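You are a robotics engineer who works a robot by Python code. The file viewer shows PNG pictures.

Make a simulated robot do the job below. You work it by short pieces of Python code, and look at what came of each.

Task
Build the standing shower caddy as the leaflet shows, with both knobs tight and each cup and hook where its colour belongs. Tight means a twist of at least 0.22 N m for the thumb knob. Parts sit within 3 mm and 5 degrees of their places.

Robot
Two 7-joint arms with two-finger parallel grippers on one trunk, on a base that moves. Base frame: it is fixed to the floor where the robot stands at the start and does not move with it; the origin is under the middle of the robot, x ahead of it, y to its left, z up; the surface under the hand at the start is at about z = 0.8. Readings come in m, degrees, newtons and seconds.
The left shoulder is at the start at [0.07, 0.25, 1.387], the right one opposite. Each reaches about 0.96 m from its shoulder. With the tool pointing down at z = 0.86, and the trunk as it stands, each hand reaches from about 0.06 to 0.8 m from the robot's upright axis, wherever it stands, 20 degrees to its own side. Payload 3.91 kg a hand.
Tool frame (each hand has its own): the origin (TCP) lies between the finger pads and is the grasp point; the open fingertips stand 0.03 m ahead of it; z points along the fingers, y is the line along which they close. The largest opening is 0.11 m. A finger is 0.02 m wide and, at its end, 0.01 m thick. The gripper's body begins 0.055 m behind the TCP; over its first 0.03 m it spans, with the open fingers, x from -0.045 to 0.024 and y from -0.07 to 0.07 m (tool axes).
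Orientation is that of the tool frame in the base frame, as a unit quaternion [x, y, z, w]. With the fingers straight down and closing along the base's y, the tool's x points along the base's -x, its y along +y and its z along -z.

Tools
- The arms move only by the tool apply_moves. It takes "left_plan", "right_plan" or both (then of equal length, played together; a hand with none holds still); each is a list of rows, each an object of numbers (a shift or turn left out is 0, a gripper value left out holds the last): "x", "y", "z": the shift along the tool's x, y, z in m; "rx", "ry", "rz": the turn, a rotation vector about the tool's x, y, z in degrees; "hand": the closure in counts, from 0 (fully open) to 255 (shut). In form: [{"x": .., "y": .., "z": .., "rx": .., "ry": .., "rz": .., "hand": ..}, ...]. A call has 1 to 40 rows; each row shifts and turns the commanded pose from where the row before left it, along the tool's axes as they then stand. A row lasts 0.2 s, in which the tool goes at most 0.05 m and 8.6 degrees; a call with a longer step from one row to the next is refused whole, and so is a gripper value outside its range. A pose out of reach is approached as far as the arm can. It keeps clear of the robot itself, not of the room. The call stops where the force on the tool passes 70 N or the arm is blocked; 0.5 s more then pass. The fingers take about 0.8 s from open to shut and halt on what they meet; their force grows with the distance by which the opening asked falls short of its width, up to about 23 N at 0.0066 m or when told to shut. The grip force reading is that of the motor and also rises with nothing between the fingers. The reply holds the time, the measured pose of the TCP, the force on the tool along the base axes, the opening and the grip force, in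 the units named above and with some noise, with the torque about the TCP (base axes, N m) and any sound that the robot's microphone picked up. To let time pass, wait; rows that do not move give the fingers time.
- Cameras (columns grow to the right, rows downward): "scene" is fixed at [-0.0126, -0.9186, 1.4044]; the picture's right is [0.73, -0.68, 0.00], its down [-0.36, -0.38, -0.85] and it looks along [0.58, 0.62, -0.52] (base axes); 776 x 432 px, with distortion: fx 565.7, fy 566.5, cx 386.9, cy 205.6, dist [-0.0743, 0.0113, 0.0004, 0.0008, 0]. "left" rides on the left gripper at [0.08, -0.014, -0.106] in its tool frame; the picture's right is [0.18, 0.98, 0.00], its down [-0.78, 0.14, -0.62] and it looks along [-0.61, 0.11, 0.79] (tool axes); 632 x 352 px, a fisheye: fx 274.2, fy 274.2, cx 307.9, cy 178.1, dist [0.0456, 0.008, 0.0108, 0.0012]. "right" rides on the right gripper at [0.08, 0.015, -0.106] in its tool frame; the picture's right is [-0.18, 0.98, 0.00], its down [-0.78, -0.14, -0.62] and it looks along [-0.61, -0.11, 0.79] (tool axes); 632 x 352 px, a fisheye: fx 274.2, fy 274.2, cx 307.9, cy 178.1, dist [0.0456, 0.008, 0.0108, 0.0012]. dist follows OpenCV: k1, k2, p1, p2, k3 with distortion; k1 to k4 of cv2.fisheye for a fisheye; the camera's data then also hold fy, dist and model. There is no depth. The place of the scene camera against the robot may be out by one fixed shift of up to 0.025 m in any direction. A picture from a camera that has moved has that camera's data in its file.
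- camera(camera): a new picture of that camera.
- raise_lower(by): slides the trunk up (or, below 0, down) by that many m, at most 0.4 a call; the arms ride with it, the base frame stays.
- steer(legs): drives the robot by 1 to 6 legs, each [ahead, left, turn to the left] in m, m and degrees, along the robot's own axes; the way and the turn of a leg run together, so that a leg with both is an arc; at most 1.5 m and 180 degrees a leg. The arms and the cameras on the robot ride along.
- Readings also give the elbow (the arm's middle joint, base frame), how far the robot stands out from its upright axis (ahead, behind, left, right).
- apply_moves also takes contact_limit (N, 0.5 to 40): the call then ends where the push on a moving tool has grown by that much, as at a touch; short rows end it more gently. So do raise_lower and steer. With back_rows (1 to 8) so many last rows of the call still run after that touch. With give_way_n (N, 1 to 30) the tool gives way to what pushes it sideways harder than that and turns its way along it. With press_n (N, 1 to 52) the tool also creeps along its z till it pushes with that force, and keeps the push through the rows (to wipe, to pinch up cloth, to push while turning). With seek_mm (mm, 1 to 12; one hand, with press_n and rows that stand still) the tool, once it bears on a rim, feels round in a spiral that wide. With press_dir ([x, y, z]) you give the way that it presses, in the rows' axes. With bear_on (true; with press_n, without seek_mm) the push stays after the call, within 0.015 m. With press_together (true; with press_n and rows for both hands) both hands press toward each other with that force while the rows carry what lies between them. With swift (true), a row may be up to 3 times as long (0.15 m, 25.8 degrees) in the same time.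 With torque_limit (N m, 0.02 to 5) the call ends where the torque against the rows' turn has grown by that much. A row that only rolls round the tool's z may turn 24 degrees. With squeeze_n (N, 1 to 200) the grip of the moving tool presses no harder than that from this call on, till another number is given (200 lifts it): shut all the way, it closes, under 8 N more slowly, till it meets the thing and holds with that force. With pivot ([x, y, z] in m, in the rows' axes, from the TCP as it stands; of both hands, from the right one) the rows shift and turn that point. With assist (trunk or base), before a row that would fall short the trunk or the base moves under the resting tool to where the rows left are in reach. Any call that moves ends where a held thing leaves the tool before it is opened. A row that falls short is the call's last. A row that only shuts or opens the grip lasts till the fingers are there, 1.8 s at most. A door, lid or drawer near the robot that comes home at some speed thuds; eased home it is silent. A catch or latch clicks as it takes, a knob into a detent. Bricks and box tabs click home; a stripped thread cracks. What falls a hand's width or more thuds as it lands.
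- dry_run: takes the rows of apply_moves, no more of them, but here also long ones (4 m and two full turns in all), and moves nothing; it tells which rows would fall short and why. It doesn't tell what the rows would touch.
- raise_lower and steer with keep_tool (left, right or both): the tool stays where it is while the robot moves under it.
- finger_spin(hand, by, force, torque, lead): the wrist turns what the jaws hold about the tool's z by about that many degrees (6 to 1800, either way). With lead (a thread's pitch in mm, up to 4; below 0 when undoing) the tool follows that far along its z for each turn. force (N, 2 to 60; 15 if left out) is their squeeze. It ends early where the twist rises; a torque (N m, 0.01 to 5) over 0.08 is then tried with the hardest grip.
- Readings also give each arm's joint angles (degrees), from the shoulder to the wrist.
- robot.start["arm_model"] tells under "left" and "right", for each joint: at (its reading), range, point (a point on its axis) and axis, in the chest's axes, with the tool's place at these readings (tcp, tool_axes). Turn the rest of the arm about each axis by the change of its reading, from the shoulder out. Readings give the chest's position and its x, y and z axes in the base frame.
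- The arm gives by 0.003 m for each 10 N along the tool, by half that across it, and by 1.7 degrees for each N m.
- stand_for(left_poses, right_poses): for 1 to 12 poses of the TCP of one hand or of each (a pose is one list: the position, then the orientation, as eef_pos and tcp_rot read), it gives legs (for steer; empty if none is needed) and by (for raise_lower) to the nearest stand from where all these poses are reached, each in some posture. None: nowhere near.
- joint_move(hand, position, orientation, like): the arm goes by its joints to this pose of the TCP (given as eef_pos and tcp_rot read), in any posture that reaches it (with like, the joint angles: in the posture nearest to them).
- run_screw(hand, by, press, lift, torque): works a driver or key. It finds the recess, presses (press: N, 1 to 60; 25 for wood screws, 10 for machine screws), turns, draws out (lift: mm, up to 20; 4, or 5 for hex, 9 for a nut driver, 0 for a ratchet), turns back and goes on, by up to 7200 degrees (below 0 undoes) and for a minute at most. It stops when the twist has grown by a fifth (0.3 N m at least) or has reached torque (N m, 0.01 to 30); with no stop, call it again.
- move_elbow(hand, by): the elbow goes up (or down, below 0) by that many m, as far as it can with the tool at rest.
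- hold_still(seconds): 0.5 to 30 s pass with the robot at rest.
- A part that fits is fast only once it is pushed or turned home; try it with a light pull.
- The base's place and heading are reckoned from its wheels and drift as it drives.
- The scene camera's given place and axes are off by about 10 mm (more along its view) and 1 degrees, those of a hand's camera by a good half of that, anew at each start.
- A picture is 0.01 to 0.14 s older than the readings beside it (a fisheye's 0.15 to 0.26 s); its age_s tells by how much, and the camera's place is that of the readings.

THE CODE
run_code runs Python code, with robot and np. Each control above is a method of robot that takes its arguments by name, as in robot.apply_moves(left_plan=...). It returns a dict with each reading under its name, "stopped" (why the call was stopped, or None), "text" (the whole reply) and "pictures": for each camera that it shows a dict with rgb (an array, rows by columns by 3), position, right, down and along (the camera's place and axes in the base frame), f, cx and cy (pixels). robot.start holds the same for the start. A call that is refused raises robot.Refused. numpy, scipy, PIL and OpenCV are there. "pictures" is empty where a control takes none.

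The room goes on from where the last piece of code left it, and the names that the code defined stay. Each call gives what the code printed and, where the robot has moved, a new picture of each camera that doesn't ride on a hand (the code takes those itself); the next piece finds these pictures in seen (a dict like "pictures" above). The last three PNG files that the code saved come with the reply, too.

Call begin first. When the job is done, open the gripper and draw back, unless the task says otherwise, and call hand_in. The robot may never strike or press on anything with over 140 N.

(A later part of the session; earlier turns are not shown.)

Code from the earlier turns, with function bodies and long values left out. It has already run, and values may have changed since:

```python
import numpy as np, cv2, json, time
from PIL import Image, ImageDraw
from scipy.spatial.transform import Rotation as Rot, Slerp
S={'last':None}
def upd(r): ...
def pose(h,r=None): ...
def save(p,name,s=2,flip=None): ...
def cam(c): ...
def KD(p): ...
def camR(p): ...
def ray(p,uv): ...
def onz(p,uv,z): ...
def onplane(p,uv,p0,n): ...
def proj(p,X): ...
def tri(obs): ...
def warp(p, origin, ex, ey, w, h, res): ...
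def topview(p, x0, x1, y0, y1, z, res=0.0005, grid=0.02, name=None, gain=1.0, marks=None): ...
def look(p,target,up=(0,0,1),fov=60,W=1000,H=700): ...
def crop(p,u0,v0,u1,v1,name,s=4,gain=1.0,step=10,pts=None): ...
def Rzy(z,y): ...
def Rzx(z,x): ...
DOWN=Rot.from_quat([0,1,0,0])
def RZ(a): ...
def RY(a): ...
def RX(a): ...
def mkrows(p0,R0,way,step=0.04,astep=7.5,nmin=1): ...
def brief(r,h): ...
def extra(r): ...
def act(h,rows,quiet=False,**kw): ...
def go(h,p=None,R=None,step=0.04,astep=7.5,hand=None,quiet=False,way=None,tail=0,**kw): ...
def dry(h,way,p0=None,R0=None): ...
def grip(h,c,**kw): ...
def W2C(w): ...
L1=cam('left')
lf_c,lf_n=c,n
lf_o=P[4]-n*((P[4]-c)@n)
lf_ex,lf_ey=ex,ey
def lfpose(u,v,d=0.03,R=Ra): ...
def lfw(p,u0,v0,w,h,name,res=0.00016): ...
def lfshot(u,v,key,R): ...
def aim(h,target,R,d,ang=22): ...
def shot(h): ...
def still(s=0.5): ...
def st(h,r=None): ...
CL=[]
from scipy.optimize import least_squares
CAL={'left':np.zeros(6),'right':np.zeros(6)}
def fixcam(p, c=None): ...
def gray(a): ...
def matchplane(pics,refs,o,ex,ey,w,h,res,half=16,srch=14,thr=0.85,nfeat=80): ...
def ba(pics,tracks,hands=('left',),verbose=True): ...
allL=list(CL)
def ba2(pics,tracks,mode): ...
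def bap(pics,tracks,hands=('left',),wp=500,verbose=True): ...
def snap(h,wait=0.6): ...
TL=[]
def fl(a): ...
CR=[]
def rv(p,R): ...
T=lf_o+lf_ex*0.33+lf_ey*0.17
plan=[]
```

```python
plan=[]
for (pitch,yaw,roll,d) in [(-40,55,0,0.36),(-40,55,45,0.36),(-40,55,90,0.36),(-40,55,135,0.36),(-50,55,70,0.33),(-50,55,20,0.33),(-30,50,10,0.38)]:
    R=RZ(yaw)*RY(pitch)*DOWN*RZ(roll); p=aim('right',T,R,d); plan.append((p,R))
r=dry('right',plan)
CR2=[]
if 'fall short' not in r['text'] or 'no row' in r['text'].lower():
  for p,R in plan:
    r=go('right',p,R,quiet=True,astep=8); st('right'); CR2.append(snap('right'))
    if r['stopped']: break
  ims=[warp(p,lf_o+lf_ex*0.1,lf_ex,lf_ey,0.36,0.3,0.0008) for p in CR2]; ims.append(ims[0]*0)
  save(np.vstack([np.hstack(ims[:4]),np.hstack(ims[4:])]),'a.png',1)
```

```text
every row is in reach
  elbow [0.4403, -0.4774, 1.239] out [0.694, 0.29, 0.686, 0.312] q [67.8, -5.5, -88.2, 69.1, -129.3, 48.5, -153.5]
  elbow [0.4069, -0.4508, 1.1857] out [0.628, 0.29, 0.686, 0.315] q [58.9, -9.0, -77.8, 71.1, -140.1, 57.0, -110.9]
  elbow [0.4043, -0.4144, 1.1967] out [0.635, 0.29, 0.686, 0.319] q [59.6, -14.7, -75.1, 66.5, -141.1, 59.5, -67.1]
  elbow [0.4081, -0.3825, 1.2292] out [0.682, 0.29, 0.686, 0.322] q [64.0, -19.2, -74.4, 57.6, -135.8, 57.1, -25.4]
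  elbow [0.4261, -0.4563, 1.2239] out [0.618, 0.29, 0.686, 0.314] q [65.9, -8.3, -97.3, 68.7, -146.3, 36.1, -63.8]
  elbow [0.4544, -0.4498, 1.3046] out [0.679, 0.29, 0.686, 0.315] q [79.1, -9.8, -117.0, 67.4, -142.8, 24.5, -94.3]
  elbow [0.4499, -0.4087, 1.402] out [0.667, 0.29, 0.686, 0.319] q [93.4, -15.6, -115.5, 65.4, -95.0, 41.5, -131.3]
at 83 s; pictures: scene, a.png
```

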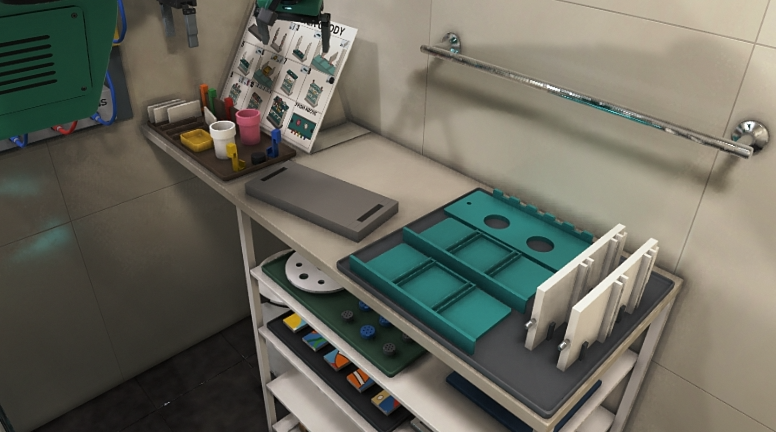

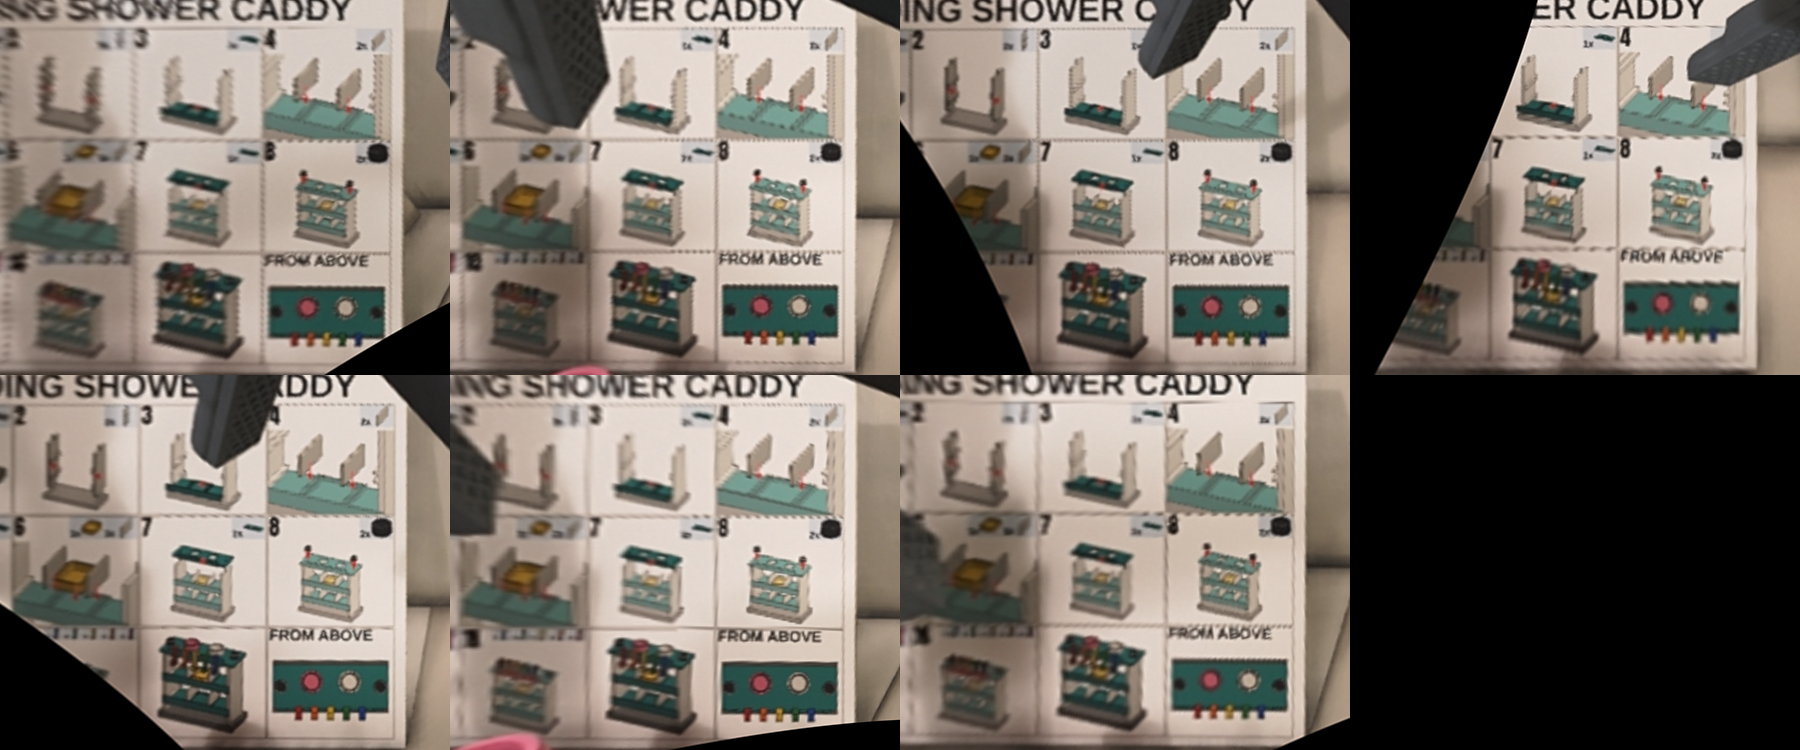

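```python
allP=[fixcam(p) for p in allL]+CR2+[CR[3]]
trk=matchplane(allP,[7,4,18,20],lf_o+lf_ex*0.05,lf_ex,lf_ey,0.37,0.3,0.0006,nfeat=60,thr=0.83)
print(len(trk))
x,X,P=bap(allP,trk,hands=('left','right'),wp=200)
CAL['left']=x[:6].copy();CAL['right']=x[6:12].copy()
p=fixcam(CR[3]); tp,tR=p['tp'],p['tR']; w=p['w']/2
pts=[[sx*0.01,sy*(w+o),0.03] for sx in(1,-1) for sy in (1,-1) for o in (0,0.01)]
crop(p,160,80,460,220,'a.png',5,1.5,pts=proj(p,tp+tR.apply(pts)))
go('right',[0.52,-0.2,1.1],DOWN); st('right')
```

```text
156
sol mm [[-3.6515  1.3007 -0.5059]
 [-2.784  -1.4922  7.9719]] deg [[-0.2128  0.7007  0.1501]
 [ 0.2336  0.4362 -0.1935]]
offs [[-0.6, 0.6, 0.5], [-0.2, 0.2, -0.4], [-0.2, 1.0, -1.1], [0.2, 0.3, 0.0], [-0.6, 0.8, -0.1], [-0.6, -0.4, -0.2], [0.7, -0.1, 1.3], [0.2, -0.1, 1.1], [1.2, -0.3, -0.6], [-1.2, 0.9, 0.7], [1.0, 0.1, -0.4], [-0.8, -1.0, -0.6], [0.4, 0.0, -1.3], [0.2, -1.2, 1.4], [0.8, -1.4, -0.4], [-0.2, 0.0, 0.3], [1.1, 0.4, 0.2], [-1.1, 0.1, -0.0], [-0.4, 0.0, 1.2], [0.1, -0.2, 1.0], [-0.3, 0.3, -0.8], [0.5, -0.2, -1.9]]
[(112, 0.05), (121, 0.08), (125, 0.11), (113, 0.08), (126, 0.1), (120, 0.12), (108, 0.11), (140, 0.11), (151, 0.11), (120, 0.07), (57, 0.14), (62, 0.12), (110, 0.08), (85, 0.12), (143, 0.07), (150, 0.06), (140, 0.12), (123, 0.09), (138, 0.1), (142, 0.08), (149, 0.11), (131, 0.08)]
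right t 85.4 p [ 0.5198 -0.2019  1.0982] z [ 0.002  0.002 -1.   ] y [0.002 1.    0.002] F [0.0, 0.1, -0.9] T [0.06, -0.01, -0.02] w 0.1099 gf 0.0 STOP: None
   >> right joints allow a turn about the tool's z of: [290.0, -70.0] | stops so far: 1
  elbow [0.4651, -0.5333, 1.4505] out [0.567, 0.29, 0.685, 0.319] q [100.5, 2.5, -116.9, 92.4, -79.8, 63.3, -95.0]
at 85 s; pictures: scene, a.png
```

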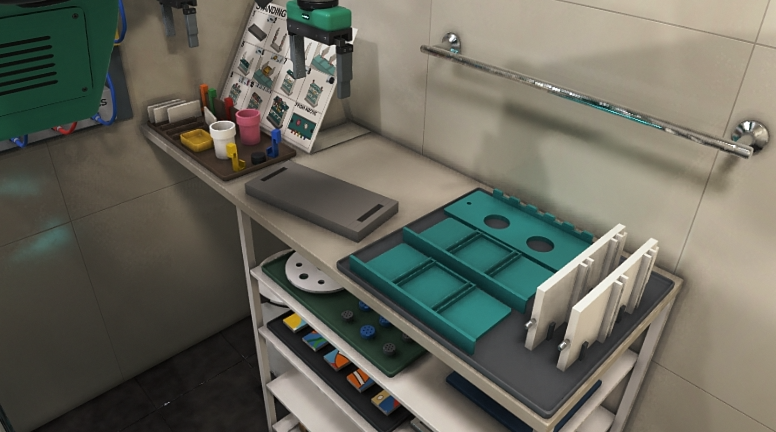

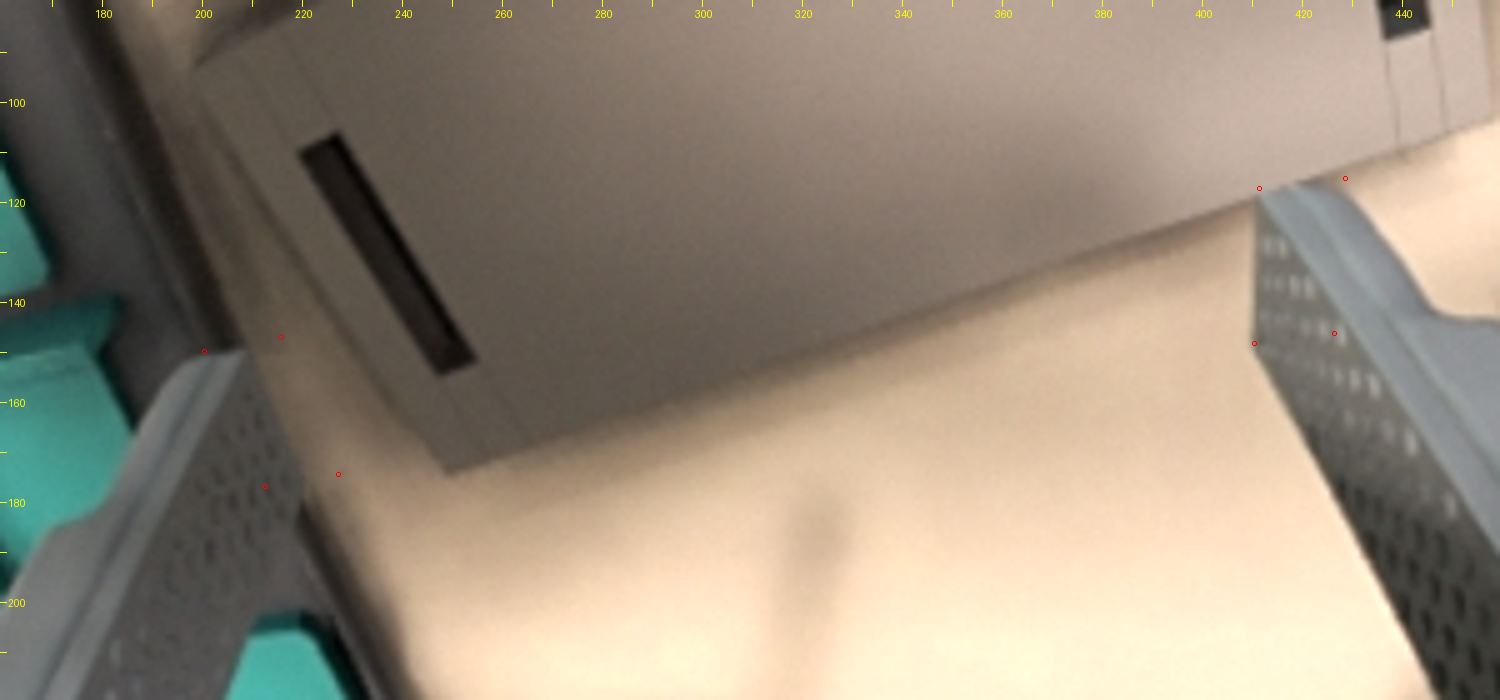

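```python
def zoomgrid(items,name,half=16,s=10,gain=1.0,cols=4):
    ims=[]
    for p,(u,v),*rest in items:
        u=int(round(u));v=int(round(v))
        a=cv2.copyMakeBorder(np.asarray(p['rgb']),half,half,half,half,cv2.BORDER_CONSTANT)[v:v+2*half,u:u+2*half].astype(float)
        lo,hi=np.percentile(a,1),np.percentile(a,99.5); a=np.clip((a-lo)/(hi-lo+1e-6),0,1)**0.75*255
        im=Image.fromarray(a.astype(np.uint8)).resize((2*half*s,2*half*s),Image.BICUBIC); d=ImageDraw.Draw(im)
        for k in range(u-half,u+half):
            if k%5==0: i=(k-u+half+.5)*s; d.line([i,0,i,6],fill=(255,255,0)); d.text((i-8,7),str(k),fill=(255,255,0))
        for k in range(v-half,v+half):
            if k%5==0: j=(k-v+half+.5)*s; d.line([0,j,6,j],fill=(255,255,0)); d.text((8,j-5),str(k),fill=(255,255,0))
        if rest:
            for a_,b_ in np.reshape(rest[0],(-1,2)):
                i=(a_-u+half+.5)*s;j=(b_-v+half+.5)*s; d.ellipse([i-2,j-2,i+2,j+2],outline=(255,0,0))
        ims.append(np.array(im))
    while len(ims)%cols: ims.append(ims[0]*0)
    Image.fromarray(np.vstack([np.hstack(ims[i:i+cols]) for i in range(0,len(ims),cols)])).save(name)
pl=fixcam(L1); pr=snap('right')
zoomgrid([(pl,(210,126)),(pl,(404,156)),(pr,(214,163)),(pr,(414,132))],'a.png',half=24,s=9,cols=2)
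zoomgrid([(pl,c) for c in [(158,230),(237,243),(423,259),(478,261)]]+[(pr,c) for c in [(137,284),(199,285),(407,267),(489,251)]],'b.png',half=14,s=12)
```

```text
at 86 s; pictures: scene, a.png, b.png
```

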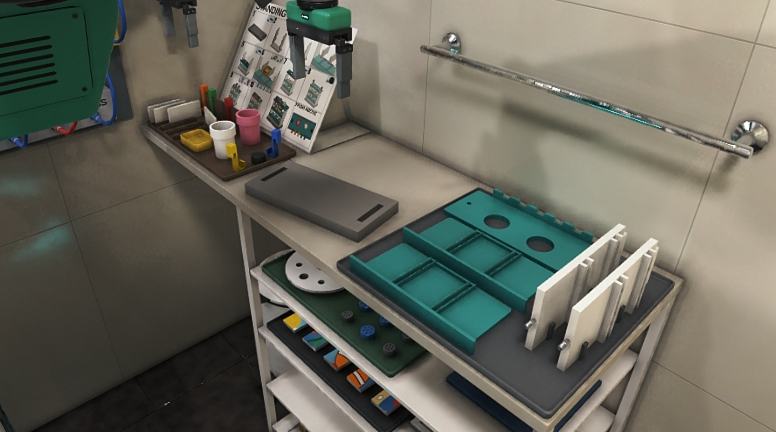

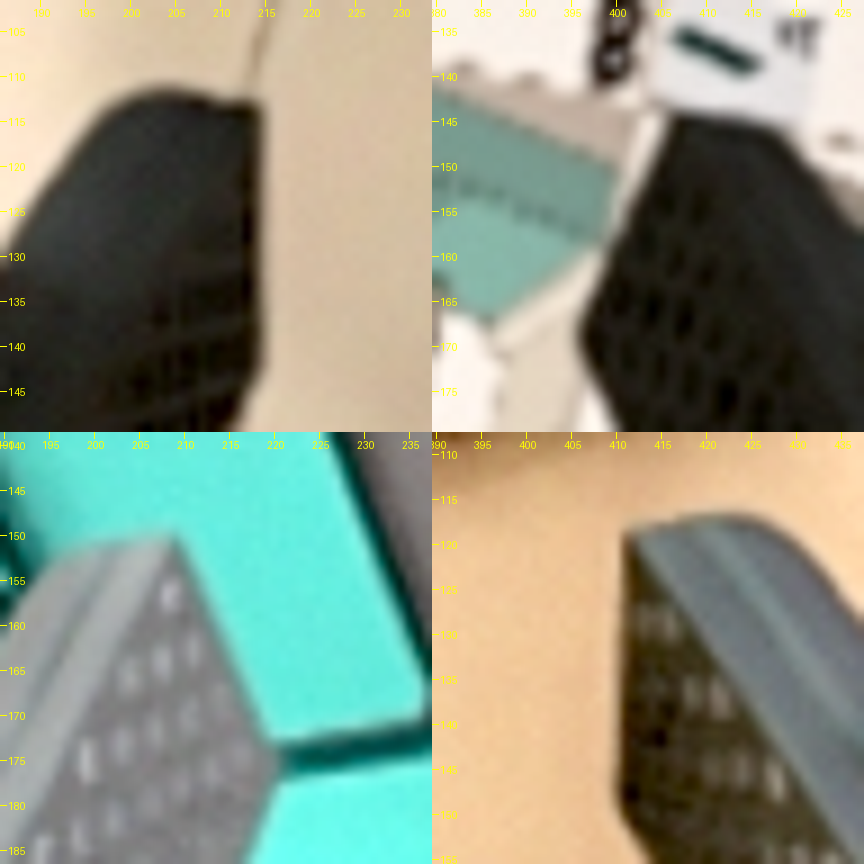

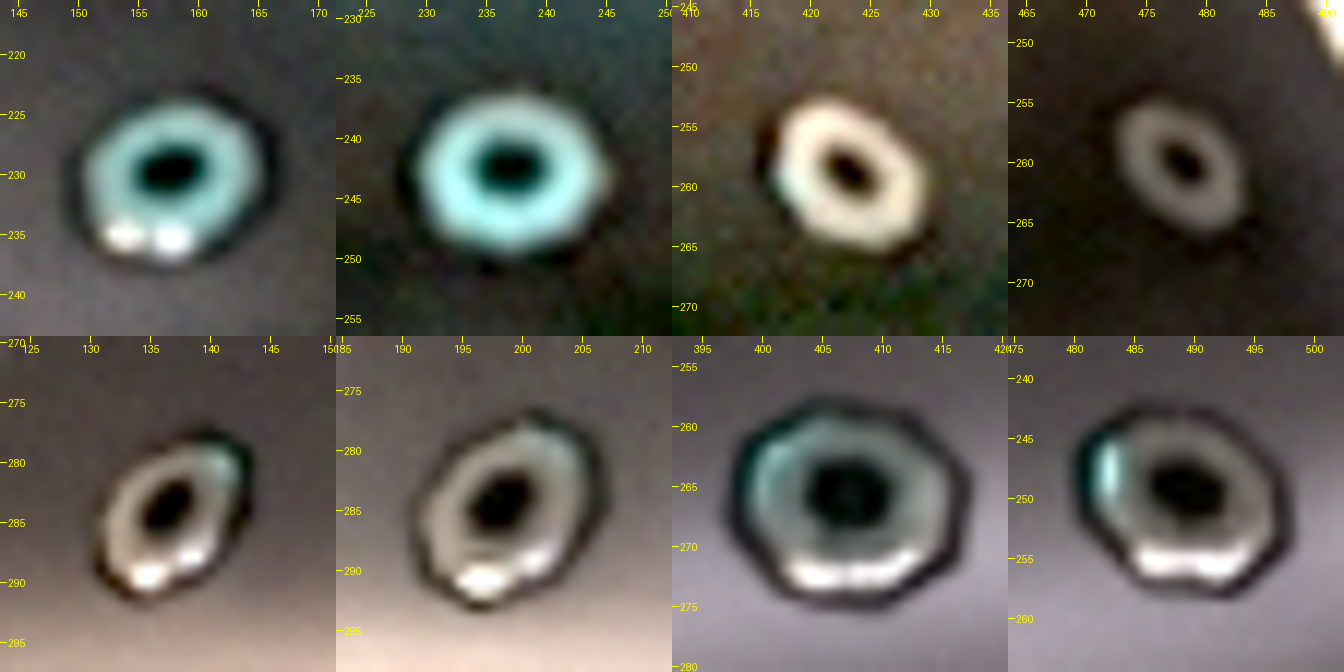

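```python
GOBS={'left':np.array([(214.5,112.8),(214.8,142),(405.8,144),(395.5,168.8),(157.6,229.6),(237.1,242.3),(423.4,258.6),(478.0,260.0)]),
'right':np.array([(209,149.5),(221,175.3),(410.8,118.3),(409.8,149),(136.4,283.8),(198.0,284.3),(407.1,265.7),(489.3,249.3)])}
ref={'left':CL[0],'right':CR[3]['raw']}
def gpts(g):
    a,z,y,xs,zs,y1,y2=g
    return np.array([[a,-y,z],[-a,-y,z],[a,y,z],[-a,y,z],[xs,-y1,zs],[xs,-y2,zs],[xs,y2,zs],[xs,y1,zs]])
def gres(cs,g):
    out=[]
    for h in cs:
        p=fixcam(ref[h],cs[h]); out.append(proj(p,p['tp']+p['tR'].apply(gpts(g)))-GOBS[h])
    return np.array(out)
pics=allP;tracks=trk;n=len(tracks); idx=[[(k,t[i]) for k,t in enumerate(tracks) if i in t] for i in range(len(pics))]
def res(x,ret=False):
    cs={'left':x[:6],'right':x[6:12]}; g=x[12:19]; P=[]
    for i,p in enumerate(pics):
        q=fixcam(p,cs[p['h']]); q['position']=q['position']+x[19+3*i:22+3*i]; P.append(q)
    A=np.zeros((n,3,3));b=np.zeros((n,3))
    for p,L in zip(P,idx):
        k=[a for a,_ in L]; d=ray(p,[u for _,u in L]); M=np.eye(3)-d[:,:,None]*d[:,None,:]
        A[k]+=M; b[k]+=M@p['position']
    X=np.linalg.solve(A,b[...,None])[...,0]
    E=[(proj(p,X[[a for a,_ in L]])-np.array([u for _,u in L])) for p,L in zip(P,idx)]
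    G=gres(cs,g)
    if ret: return X,E,G
    return np.r_[np.concatenate(E).ravel()*0.6,x[:12]*20,x[19:]*200,G.ravel()*0.4,(g[1]-0.03)*500,(g[2]-0.055)*500]
x0=np.r_[CAL['left'],CAL['right'],[0.01,0.03,0.055,0.024,-0.045,0.05,0.025],np.zeros(3*len(pics))]
s=least_squares(res,x0,loss='soft_l1',f_scale=0.4,x_scale=0.01)
X,E,G=res(s.x,True)
print(s.x[:12].reshape(2,6)[:,:3]*1000,np.degrees(s.x[:12].reshape(2,6)[:,3:]),s.x[12:19]*1000)
print(G.round(1).tolist()); print((s.x[19:].reshape(-1,3)*1000).round(1).tolist())
```

```text
[[-4.0625  1.9382  0.2633]
 [-0.7798 -2.4879 10.7215]] [[-0.2112  0.6971  0.1772]
 [ 0.2272  0.4333 -0.1651]] [  9.4522  29.7683  55.6442  24.3313 -64.726   45.0312  24.724 ]
[[[0.2, 0.1], [-0.1, -0.0], [0.1, -0.4], [-0.6, -0.1], [-0.0, -0.2], [-0.1, 0.1], [0.0, 0.4], [0.1, 0.4]], [[0.9, -0.1], [0.3, 0.4], [0.5, 0.3], [0.4, -0.4], [-0.3, -0.4], [0.1, -0.2], [-0.1, -0.0], [-0.3, 0.1]]]
[[-0.4, 0.7, -0.0], [0.2, 0.3, -0.8], [0.4, 1.0, -1.5], [0.3, 0.7, -0.4], [-0.5, 0.8, -0.7], [-0.5, -0.6, -0.8], [1.2, 0.3, 1.3], [-0.2, -0.0, 0.2], [2.0, 1.4, -1.5], [-0.8, 1.5, 0.2], [0.4, 0.6, -0.9], [-1.2, -1.7, -1.1], [0.0, -0.5, -1.1], [-0.1, -0.5, 1.8], [1.8, -2.1, 0.8], [-0.3, -1.0, 0.7], [-0.3, -0.2, 0.3], [-3.2, 0.5, 0.5], [-1.3, -0.8, 1.3], [0.5, -1.2, 1.8], [0.4, -0.6, 0.0], [1.0, 0.9, 0.3]]
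at 86 s; pictures: none, as the robot has not moved
```

```python
CAL['left']=s.x[:6].copy();CAL['right']=s.x[6:12].copy()
print(CAL)
CR=[fixcam(p) for p in CR]; TL=[fixcam(p) for p in TL]
# towel bar
for nm,a,b in [('bar left end',(62,43),None)]: pass
sc=cam('scene')
print('bar end', tri([(CR[1],fl((62,43))),(sc,(421,48))]))
go('right',[0.58,-0.62,1.12],DOWN,quiet=True); st('right')
Rv=RZ(90)*RY(-15)*DOWN
r=dry('right',[([0.66,-0.86,1.05],Rv)])
Rv2=RZ(45)*RY(-15)*DOWN
r=dry('right',[([0.60,-0.84,1.05],Rv2)])
```

```text
{'left': array([-0.0041,  0.0019,  0.0003, -0.0037,  0.0122,  0.0031]), 'right': array([-0.0008, -0.0025,  0.0107,  0.004 ,  0.0076, -0.0029])}
bar end (array([ 0.8546, -0.1012,  1.0659]), array([3.6, 2.2]))
  elbow [0.3135, -0.8438, 1.4505] out [0.636, 0.29, 0.685, 0.645] q [106.5, 53.2, -124.7, 101.6, -84.1, 67.0, -135.8]
right hand would fall short: row 1 (row 1: joint 7 at its end (1 is at the shoulder); short by 0.19 m and 66.0 degrees; another posture of the arm reaches the last pose; with assist the robot looks for a place from which the rows are in reach)
right hand would fall short: row 1 (row 1: joint 7 at its end (1 is at the shoulder); short by 0.116 m and 25.0 degrees; another posture of the arm reaches the last pose; with assist the robot looks for a place from which the rows are in reach)
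at 89 s; pictures: scene
```

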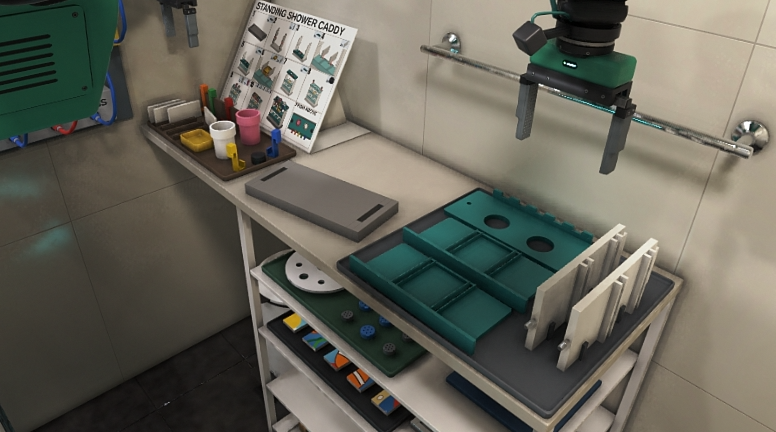

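```python
def rv(p,R):
    r=go('right',p,R,quiet=True,astep=8); st('right'); CR.append(snap('right')); return r
R=RX(40)*DOWN; print(R.apply([0,0,1]))
rv([0.60,-0.80,1.04],R)
rv([0.66,-0.84,1.00],RX(50)*DOWN)
save(CR[4],'a.png',2,flip=True);save(CR[5],'b.png',2,flip=True)
```

```text
[ 0.      0.6428 -0.766 ]
  elbow [0.2217, -0.8606, 1.2103] out [0.641, 0.29, 0.685, 0.656] q [37.1, 56.3, -30.9, 78.3, -89.7, 91.2, -172.1]
  elbow [0.2224, -0.8592, 1.2117] out [0.641, 0.29, 0.685, 0.656] q [37.2, 56.3, -30.9, 78.1, -89.7, 91.2, -172.3]
at 94 s; pictures: scene, a.png, b.png
```

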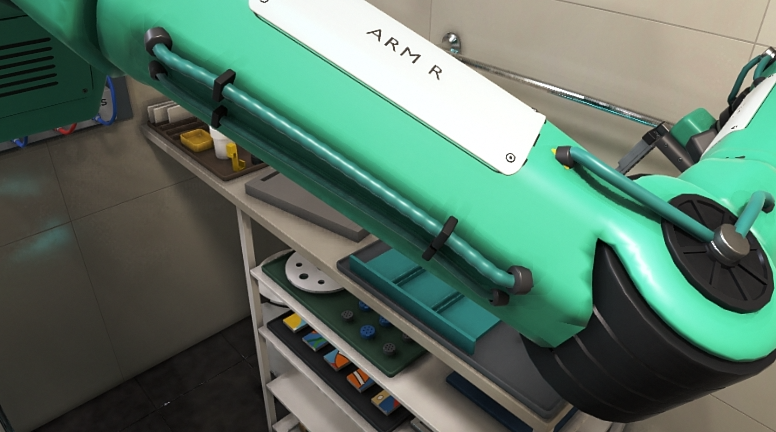

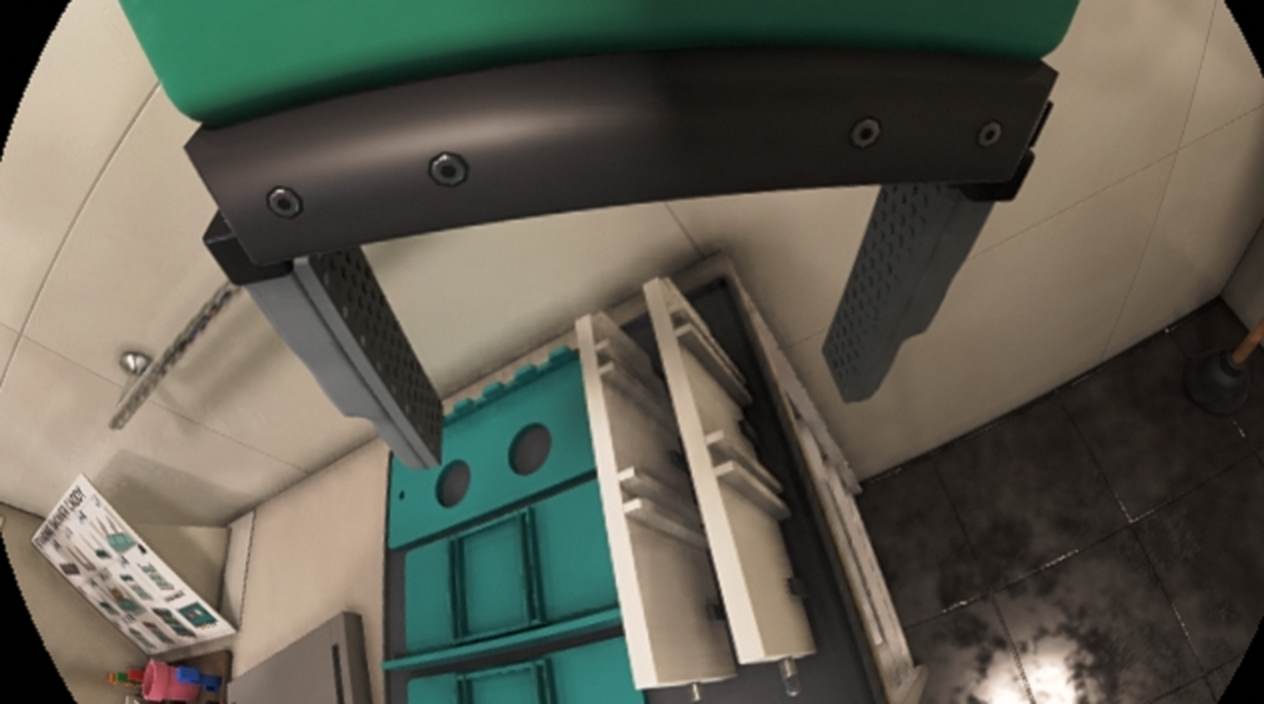

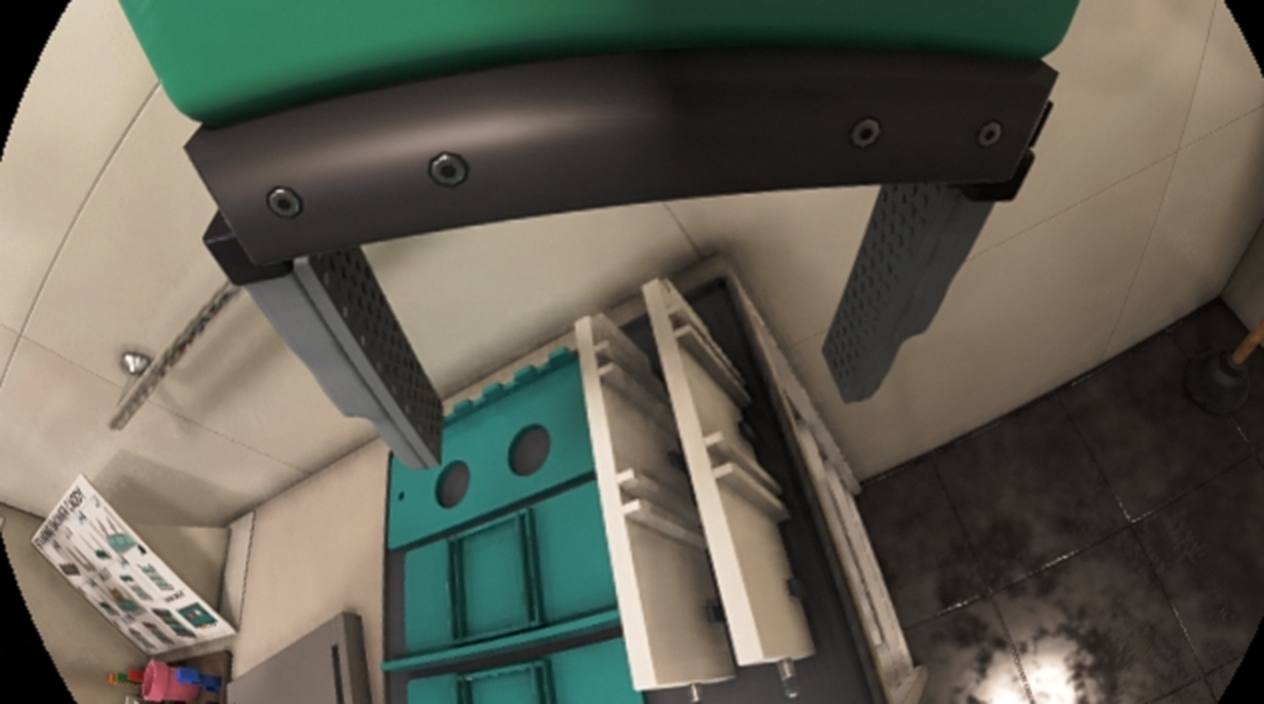

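```python
lib5=r'''
AM=robot.start['arm_model']
def fkc(h,q,full=False):
    m=AM[h]; R=np.eye(3); t=np.zeros(3); pts=[]; axs=[]
    for i in range(7):
        a=np.array(m['axis'][i],float); a/=np.linalg.norm(a); c=np.array(m['point'][i],float)
        pts.append(R@c+t); axs.append(R@a)
        Ri=Rot.from_rotvec(a*np.radians(q[i]-m['at'][i])).as_matrix()
        t=t+R@(c-Ri@c); R=R@Ri
    p=R@np.array(m['tcp'])+t; T=R@np.array(m['tool_axes'],float).T
    return (p,T,np.array(pts),np.array(axs)) if full else (p,T)
def chest(dz=0):
    r=S['last']; return np.array(r['chest position'])+[0,0,dz],np.array(r['chest axes'],float).T
def fk(h,q,dz=0):
    c,M=chest(dz); p,T,pts,axs=fkc(h,q,True); return c+M@p,M@T,pts@M.T+c,axs@M.T
def ik(h,p,R,q0,dz=0,w=0.002):
    lo,hi=np.array(AM[h]['range']).T
    def f(q):
        a,T,_,_=fk(h,q,dz)
        return np.r_[(a-p)*100,Rot.from_matrix(T@R.as_matrix().T).as_rotvec()*30,(q-q0)*w]
    s=least_squares(f,np.clip(q0,lo+1.1,hi-1.1),bounds=(lo+1,hi-1))
    return s.x,np.linalg.norm(f(s.x)[:6])
def iks(h,p,R,dz=0,n=30,show=6):
    lo,hi=np.array(AM[h]['range']).T; out=[]; rng=np.random.default_rng(0)
    for i in range(n):
        q,e=ik(h,np.array(p),R,lo+(hi-lo)*(0.15+0.7*rng.random(7)),dz,0.0003)
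        if e<0.15: out.append((min((q-lo).min(),(hi-q).min()),q))
    out.sort(key=lambda a:-a[0])
    for m,q in out[:show]: print('margin',round(m),q.round(0),'elbow',fk(h,q,dz)[2][3].round(3))
    return [q for m,q in out]
def Q(h): return np.array(S['last'][h+'_joint angles'])
def go(h,p=None,R=None,step=0.04,astep=7.5,hand=None,quiet=False,way=None,tail=0,check=True,**kw):
    p0,R0=pose(h)
    if way is None: way=[(p0 if p is None else p, R0 if R is None else R)]
    rows=mkrows(p0,R0,way,step,astep)
    big=len(rows)>2
    if check and big:
        rr=rows if len(rows)<=40 else mkrows(p0,R0,way,0.15,30)
        t=robot.dry_run(**{h+'_plan':rr[:40]})['text']
        if 'every row is in reach' not in t: raise RuntimeError('dry run: '+t)
    if hand is not None: rows[0]['hand']=hand
    rows+= [{} for _ in range(tail)]
    r=act(h,rows,quiet,**kw)
    p1,R1=pose(h); e=np.linalg.norm(p1-np.array(way[-1][0])); a=np.degrees((R1.inv()*way[-1][1]).magnitude())
    if (e>0.006 or a>2.5) and not r['stopped']: print('!! short by',round(e,4),round(a,1)); extra(r)
    if 'leant' in r['text']: extra(r)
    return r
def jm(h,p,R,like=None):
    kw={} if like is None else {'like':[float(a) for a in like]}
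    r=upd(robot.joint_move(hand=h,position=[float(a) for a in p],orientation=[float(a) for a in R.as_quat()],**kw)); brief(r,h); extra(r); st(h); return r
'''
open('/workdir/lib5.py','w').write(lib5); exec(lib5)
for h in ['left','right']:
    a,T_,pts,_=fk(h,Q(h)); print(a,pose(h)[0],pts[3],S['last'][h+'_elbow'])
pts={'A far L':((627,243),(577,320)),'A far R':((645,240),(589,315)),'A near L':((716,598),(640,689)),'A near R':((740,591),(662,685)),'A stud':((722,646),(697,697)),
'B far L':((705,234),(643,286)),'B far R':((720,230),(657,279)),'B near L':((830,567),(739,664)),'B near R':((849,561),(758,660)),'B stud':((817,622),(793,692))}
for k,(a,b) in pts.items(): print(k,*tri([(CR[0],fl(a)),(CR[4],fl(b))]))
print('bar',*tri([(CR[1],fl((62,43))),(CR[4],fl((114,425)))]))
```

```text
[0.5166 0.3299 1.0632] [0.5197 0.3296 1.0613] [0.1735 0.258  1.1324] [0.1737, 0.2626, 1.1342]
[ 0.5904 -0.7489  1.0683] [ 0.5943 -0.7476  1.0655] [ 0.2204 -0.861   1.2131] [0.2224, -0.8592, 1.2117]
A far L [ 0.7637 -0.6435  0.9108] [0.4 0.4]
A far R [ 0.7591 -0.6551  0.915 ] [0.1 0.1]
A near L [ 0.5315 -0.6468  0.9108] [0.6 0.5]
A near R [ 0.5318 -0.6582  0.9103] [0.1 0.1]
A stud [ 0.5191 -0.6519  0.8576] [4.5 4.3]
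B far L [ 0.7601 -0.6965  0.9139] [0.4 0.4]
B far R [ 0.7595 -0.707   0.9155] [0.2 0.3]
B near L [ 0.5322 -0.6997  0.9167] [0.5 0.5]
B near R [ 0.532  -0.7088  0.9183] [0.1 0.1]
B stud [ 0.5145 -0.7046  0.8603] [0.1 0.1]
bar [ 0.8008 -0.1583  1.0725] [0.8 0.4]
at 94 s; pictures: none, as the robot has not moved
```

```python
def planeview(p,o,ex,ey,w,h,res,name,grid=0.01,gain=1.0,lab=(0,2),auto=False):
    a=warp(p,o,ex,ey,w,h,res).astype(float)
    if auto:
        lo,hi=np.percentile(a,0.5),np.percentile(a,99.7); a=np.clip((a-lo)/(hi-lo),0,1)**0.7*255
    a=np.clip(a*gain,0,255).astype(np.uint8); im=Image.fromarray(a); d=ImageDraw.Draw(im)
    o=np.array(o,float); ex=np.array(ex,float); ey=np.array(ey,float)
    for k,u in enumerate(np.arange(0,w,grid)):
        i=u/res; d.line([i,0,i,8],fill=(255,255,0)); d.text((i-14,10),'%.3f'%((o+ex*u)[lab[0]] if lab else u),fill=(255,255,0))
        for v in np.arange(0,h,grid):
            j=v/res; d.line([i-2,j,i+2,j],fill=(255,0,255)); d.line([i,j-2,i,j+2],fill=(255,0,255))
    for v in np.arange(0,h,grid):
        j=v/res; d.text((2,j-5),'%.3f'%((o+ey*v)[lab[1]] if lab else v),fill=(255,255,0))
    if name: im.save(name)
    return im
planeview(CR[3],[0.80,-0.645,0.94],[-1,0,0],[0,0,-1],0.31,0.15,0.0002,'a.png',gain=1.2)
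planeview(CR[0],[0.50,-0.62,0.9145],[1,0,0],[0,-1,0],0.30,0.12,0.0002,'b.png',lab=(0,1))
planeview(CR[3],[0.67,0.04,0.8245],[0,-1,0],[-1,0,0],0.36,0.22,0.00025,'c.png',lab=(1,0),gain=1.6)
```

```text
at 94 s; pictures: a.png, b.png, c.png
```

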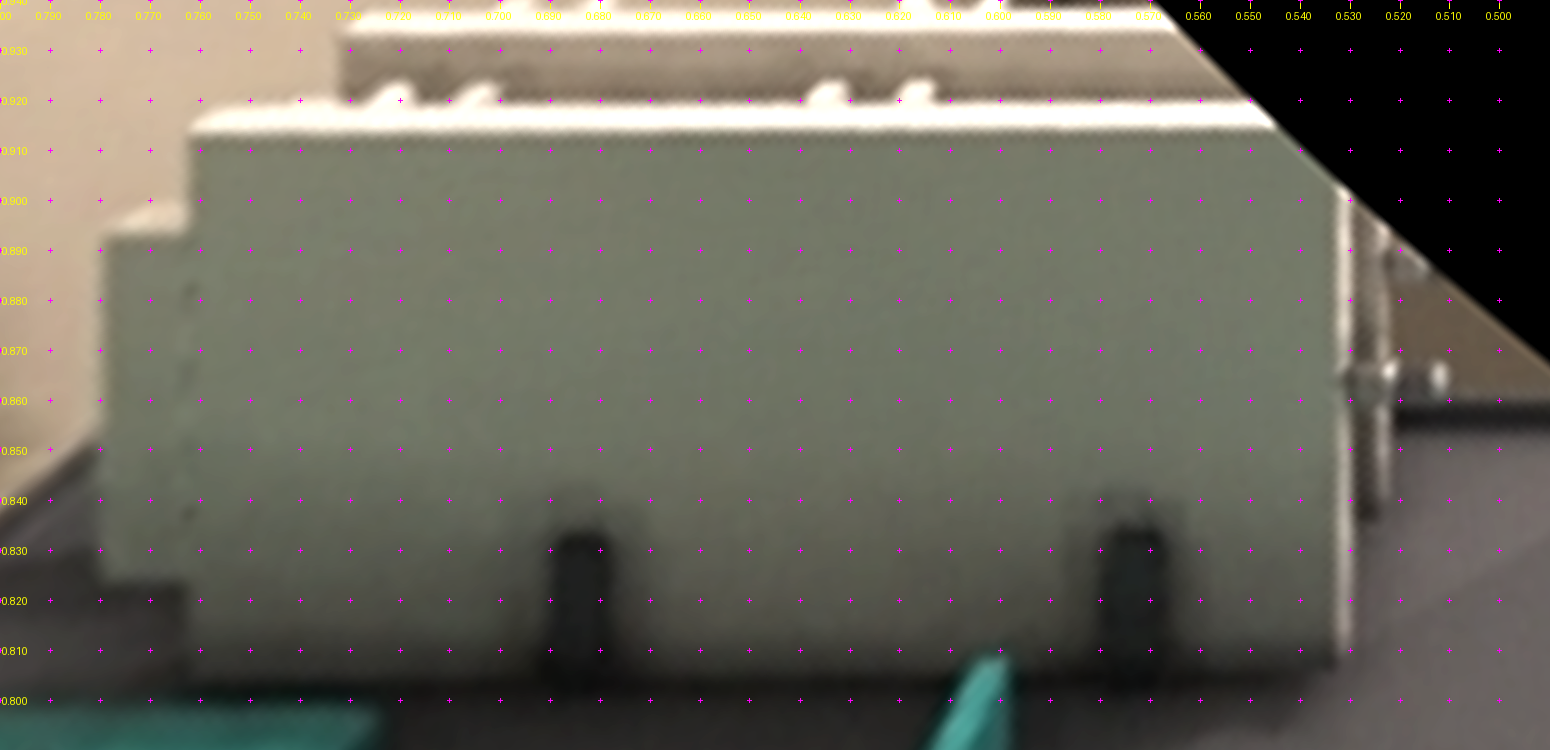

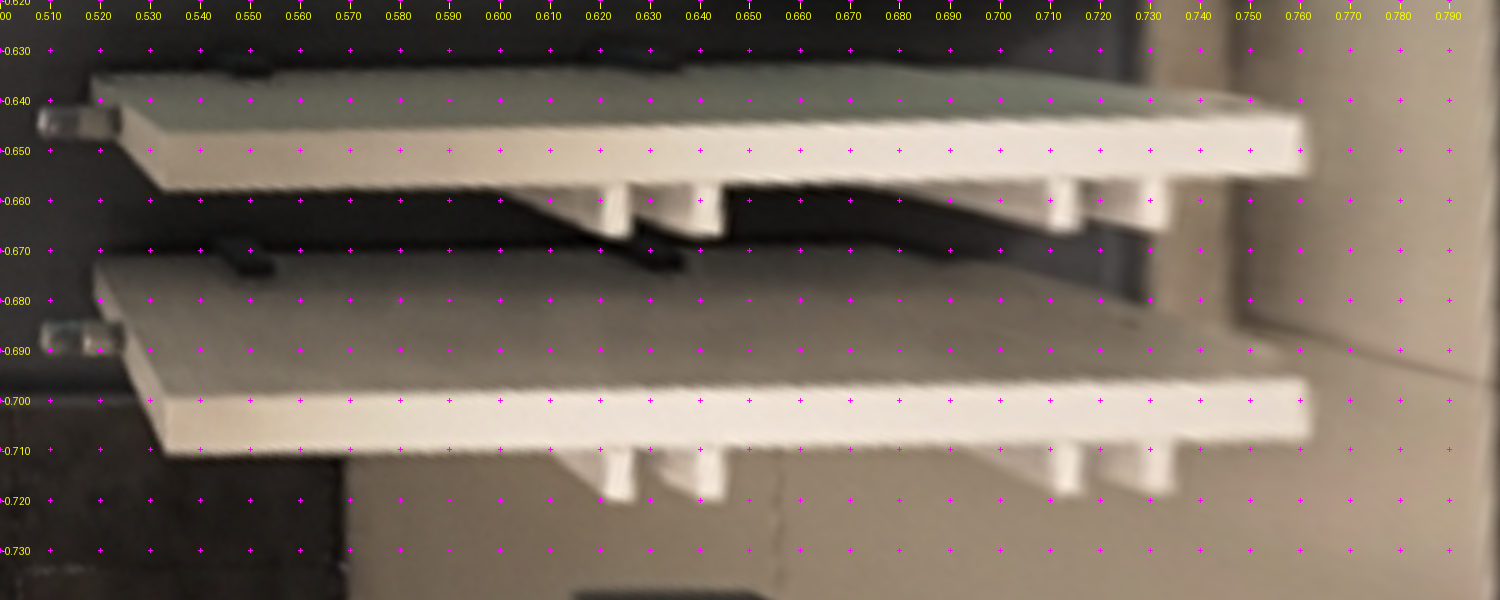

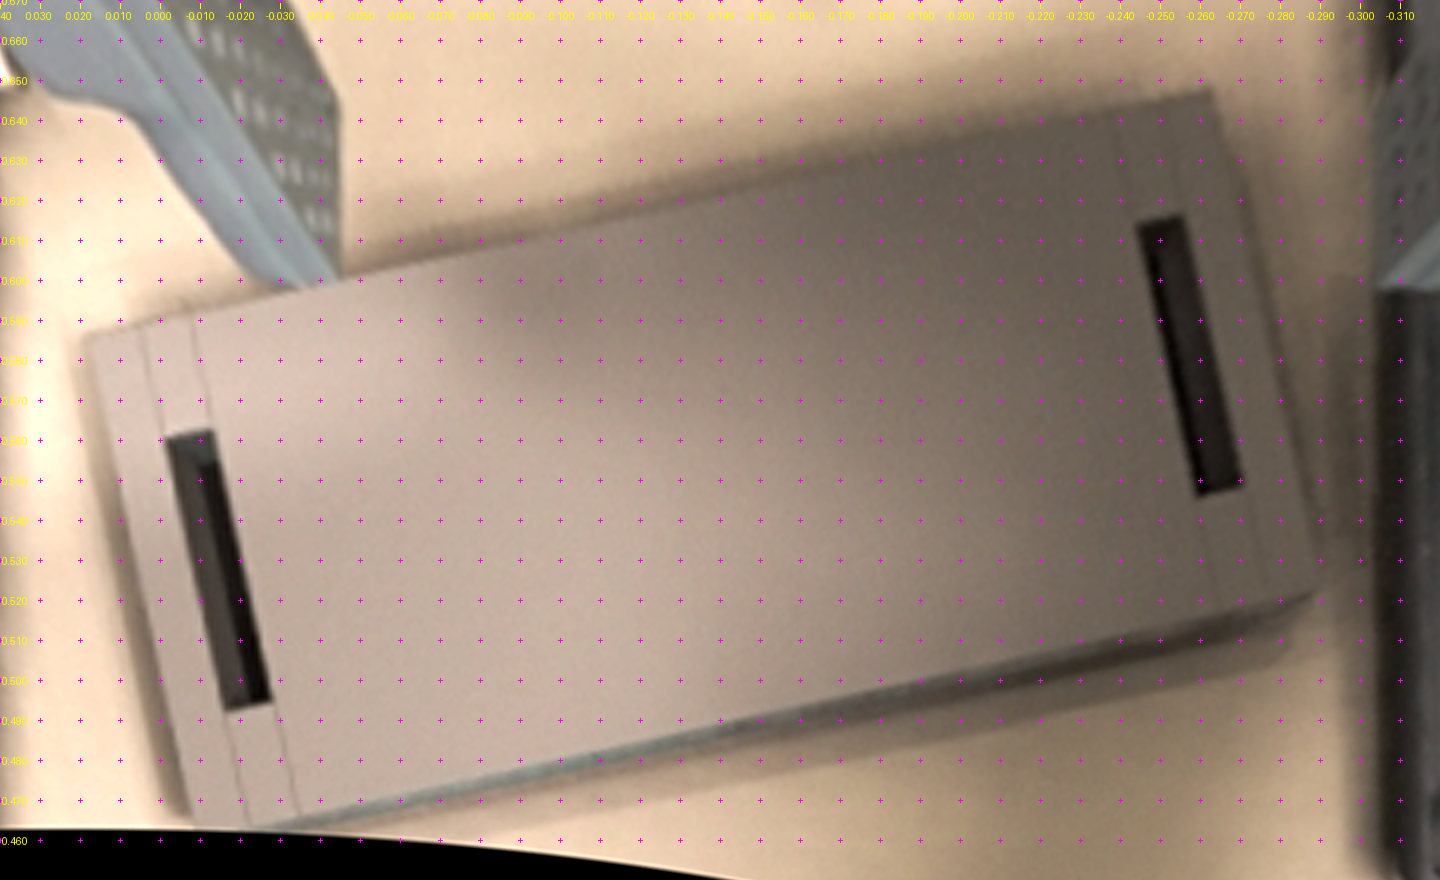

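```python
go('right',[0.52,-0.58,1.15],DOWN,quiet=True,check=False); brief(S['last'],'right'); st('right')
print('pick'); qs=iks('right',[0.66,-0.703,0.89],DOWN)
Rpres=Rzx([0.707,0.707,0],[0,0,1])
print('present'); qs2=iks('right',[0.52,-0.20,1.02],Rpres)
```

```text
right t 96.0 p [ 0.5209 -0.5798  1.1483] z [ 0.006 -0.002 -1.   ] y [ 0.004  1.    -0.002] F [0.2, 0.7, 0.0] T [-0.01, 0.01, -0.03] w 0.1099 gf 0.1 STOP: None
  elbow [0.2774, -0.8441, 1.2456] out [0.574, 0.29, 0.685, 0.648] q [52.9, 53.6, -50.6, 114.6, -106.8, 105.4, -128.7]
pick
margin 52 [ 64.  43. -93.  60.  84. -63.  19.] elbow [ 0.343 -0.79   1.252]
margin 33 [ 41.  35. -42.  60.  51. -82.  10.] elbow [ 0.299 -0.753  1.144]
margin 29 [ 38.  31. -30.  60.  42. -86.   6.] elbow [ 0.293 -0.73   1.12 ]
margin 27 [  77.   40. -120.   60.  102.  -52.   18.] elbow [ 0.374 -0.776  1.304]
margin 24 [ 34.  24. -15.  60.  29. -91.  -0.] elbow [ 0.29  -0.693  1.094]
margin 23 [ 34.  22. -11.  60.  25. -92.  -2.] elbow [ 0.29  -0.681  1.088]
present
margin 43 [ 40.  25. -89. 101. -64. -36. -71.] elbow [ 0.307 -0.687  1.104]
margin 43 [ 40.  25. -89. 101. -64. -36. -71.] elbow [ 0.307 -0.687  1.104]
margin 43 [ 30.  24. -76. 101. -64. -27. -80.] elbow [ 0.259 -0.679  1.066]
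margin 42 [  53.   24. -105.  101.  -61.  -47.  -63.] elbow [ 0.36  -0.678  1.155]
margin 41 [  14.   18.  -56.  101.  -50.  -12. -108.] elbow [ 0.174 -0.638  1.014]
margin 40 [  13.   17.  -54.  101.  -44.  -10. -116.] elbow [ 0.163 -0.631  1.009]
at 96 s; pictures: scene
```

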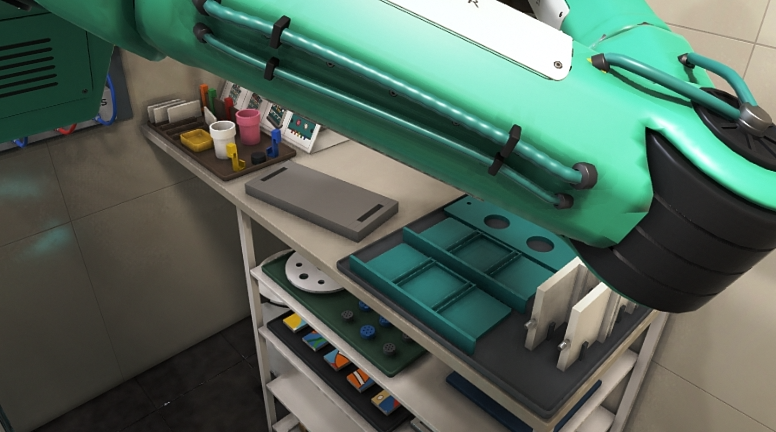

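```python
q,e=ik('right',np.array([0.52,-0.58,1.15]),DOWN,np.array([75,55,-95,110,85,-80,50.])); print(q,e)
r=jm('right',[0.52,-0.58,1.15],DOWN,like=q)
r=go('right',[0.66,-0.703,1.00],DOWN,hand=W2C(0.04)); st('right')
p=snap('right'); save(p,'a.png',2,flip=True)
planeview(p,[0.52,-0.62,0.9145],[1,0,0],[0,-1,0],0.28,0.14,0.0002,'b.png',lab=(0,1))
```

```text
[ 84.3069  59.3187 -90.1458 113.2671  85.3993 -86.5767  53.9368] 0.0001026315878613453
right t 101.2 p [ 0.5209 -0.5794  1.1503] z [ 0.002 -0.002 -1.   ] y [ 0.004  1.    -0.002] F [-0.2, 1.0, 0.5] T [-0.01, -0.04, 0.02] w 0.1099 gf 0.1 STOP: None
   >> stops so far: 1
  elbow [0.2868, -0.8689, 1.3566] out [0.575, 0.29, 0.685, 0.659] q [81.1, 59.7, -86.1, 114.5, 84.1, -88.3, 54.7]
right t 102.8 p [ 0.6603 -0.7033  0.9997] z [-0.008 -0.    -1.   ] y [-0.004  1.     0.   ] F [0.6, 0.0, -0.3] T [0.01, -0.02, -0.01] w 0.0399 gf 0.1 STOP: None
   >> right joints allow a turn about the tool's z of: [150.0, -190.0] | stops so far: 1
  elbow [0.3213, -0.8289, 1.3037] out [0.714, 0.29, 0.685, 0.614] q [72.4, 50.4, -90.7, 73.6, 83.2, -73.4, 23.8]
at 103 s; pictures: scene, a.png, b.png
```

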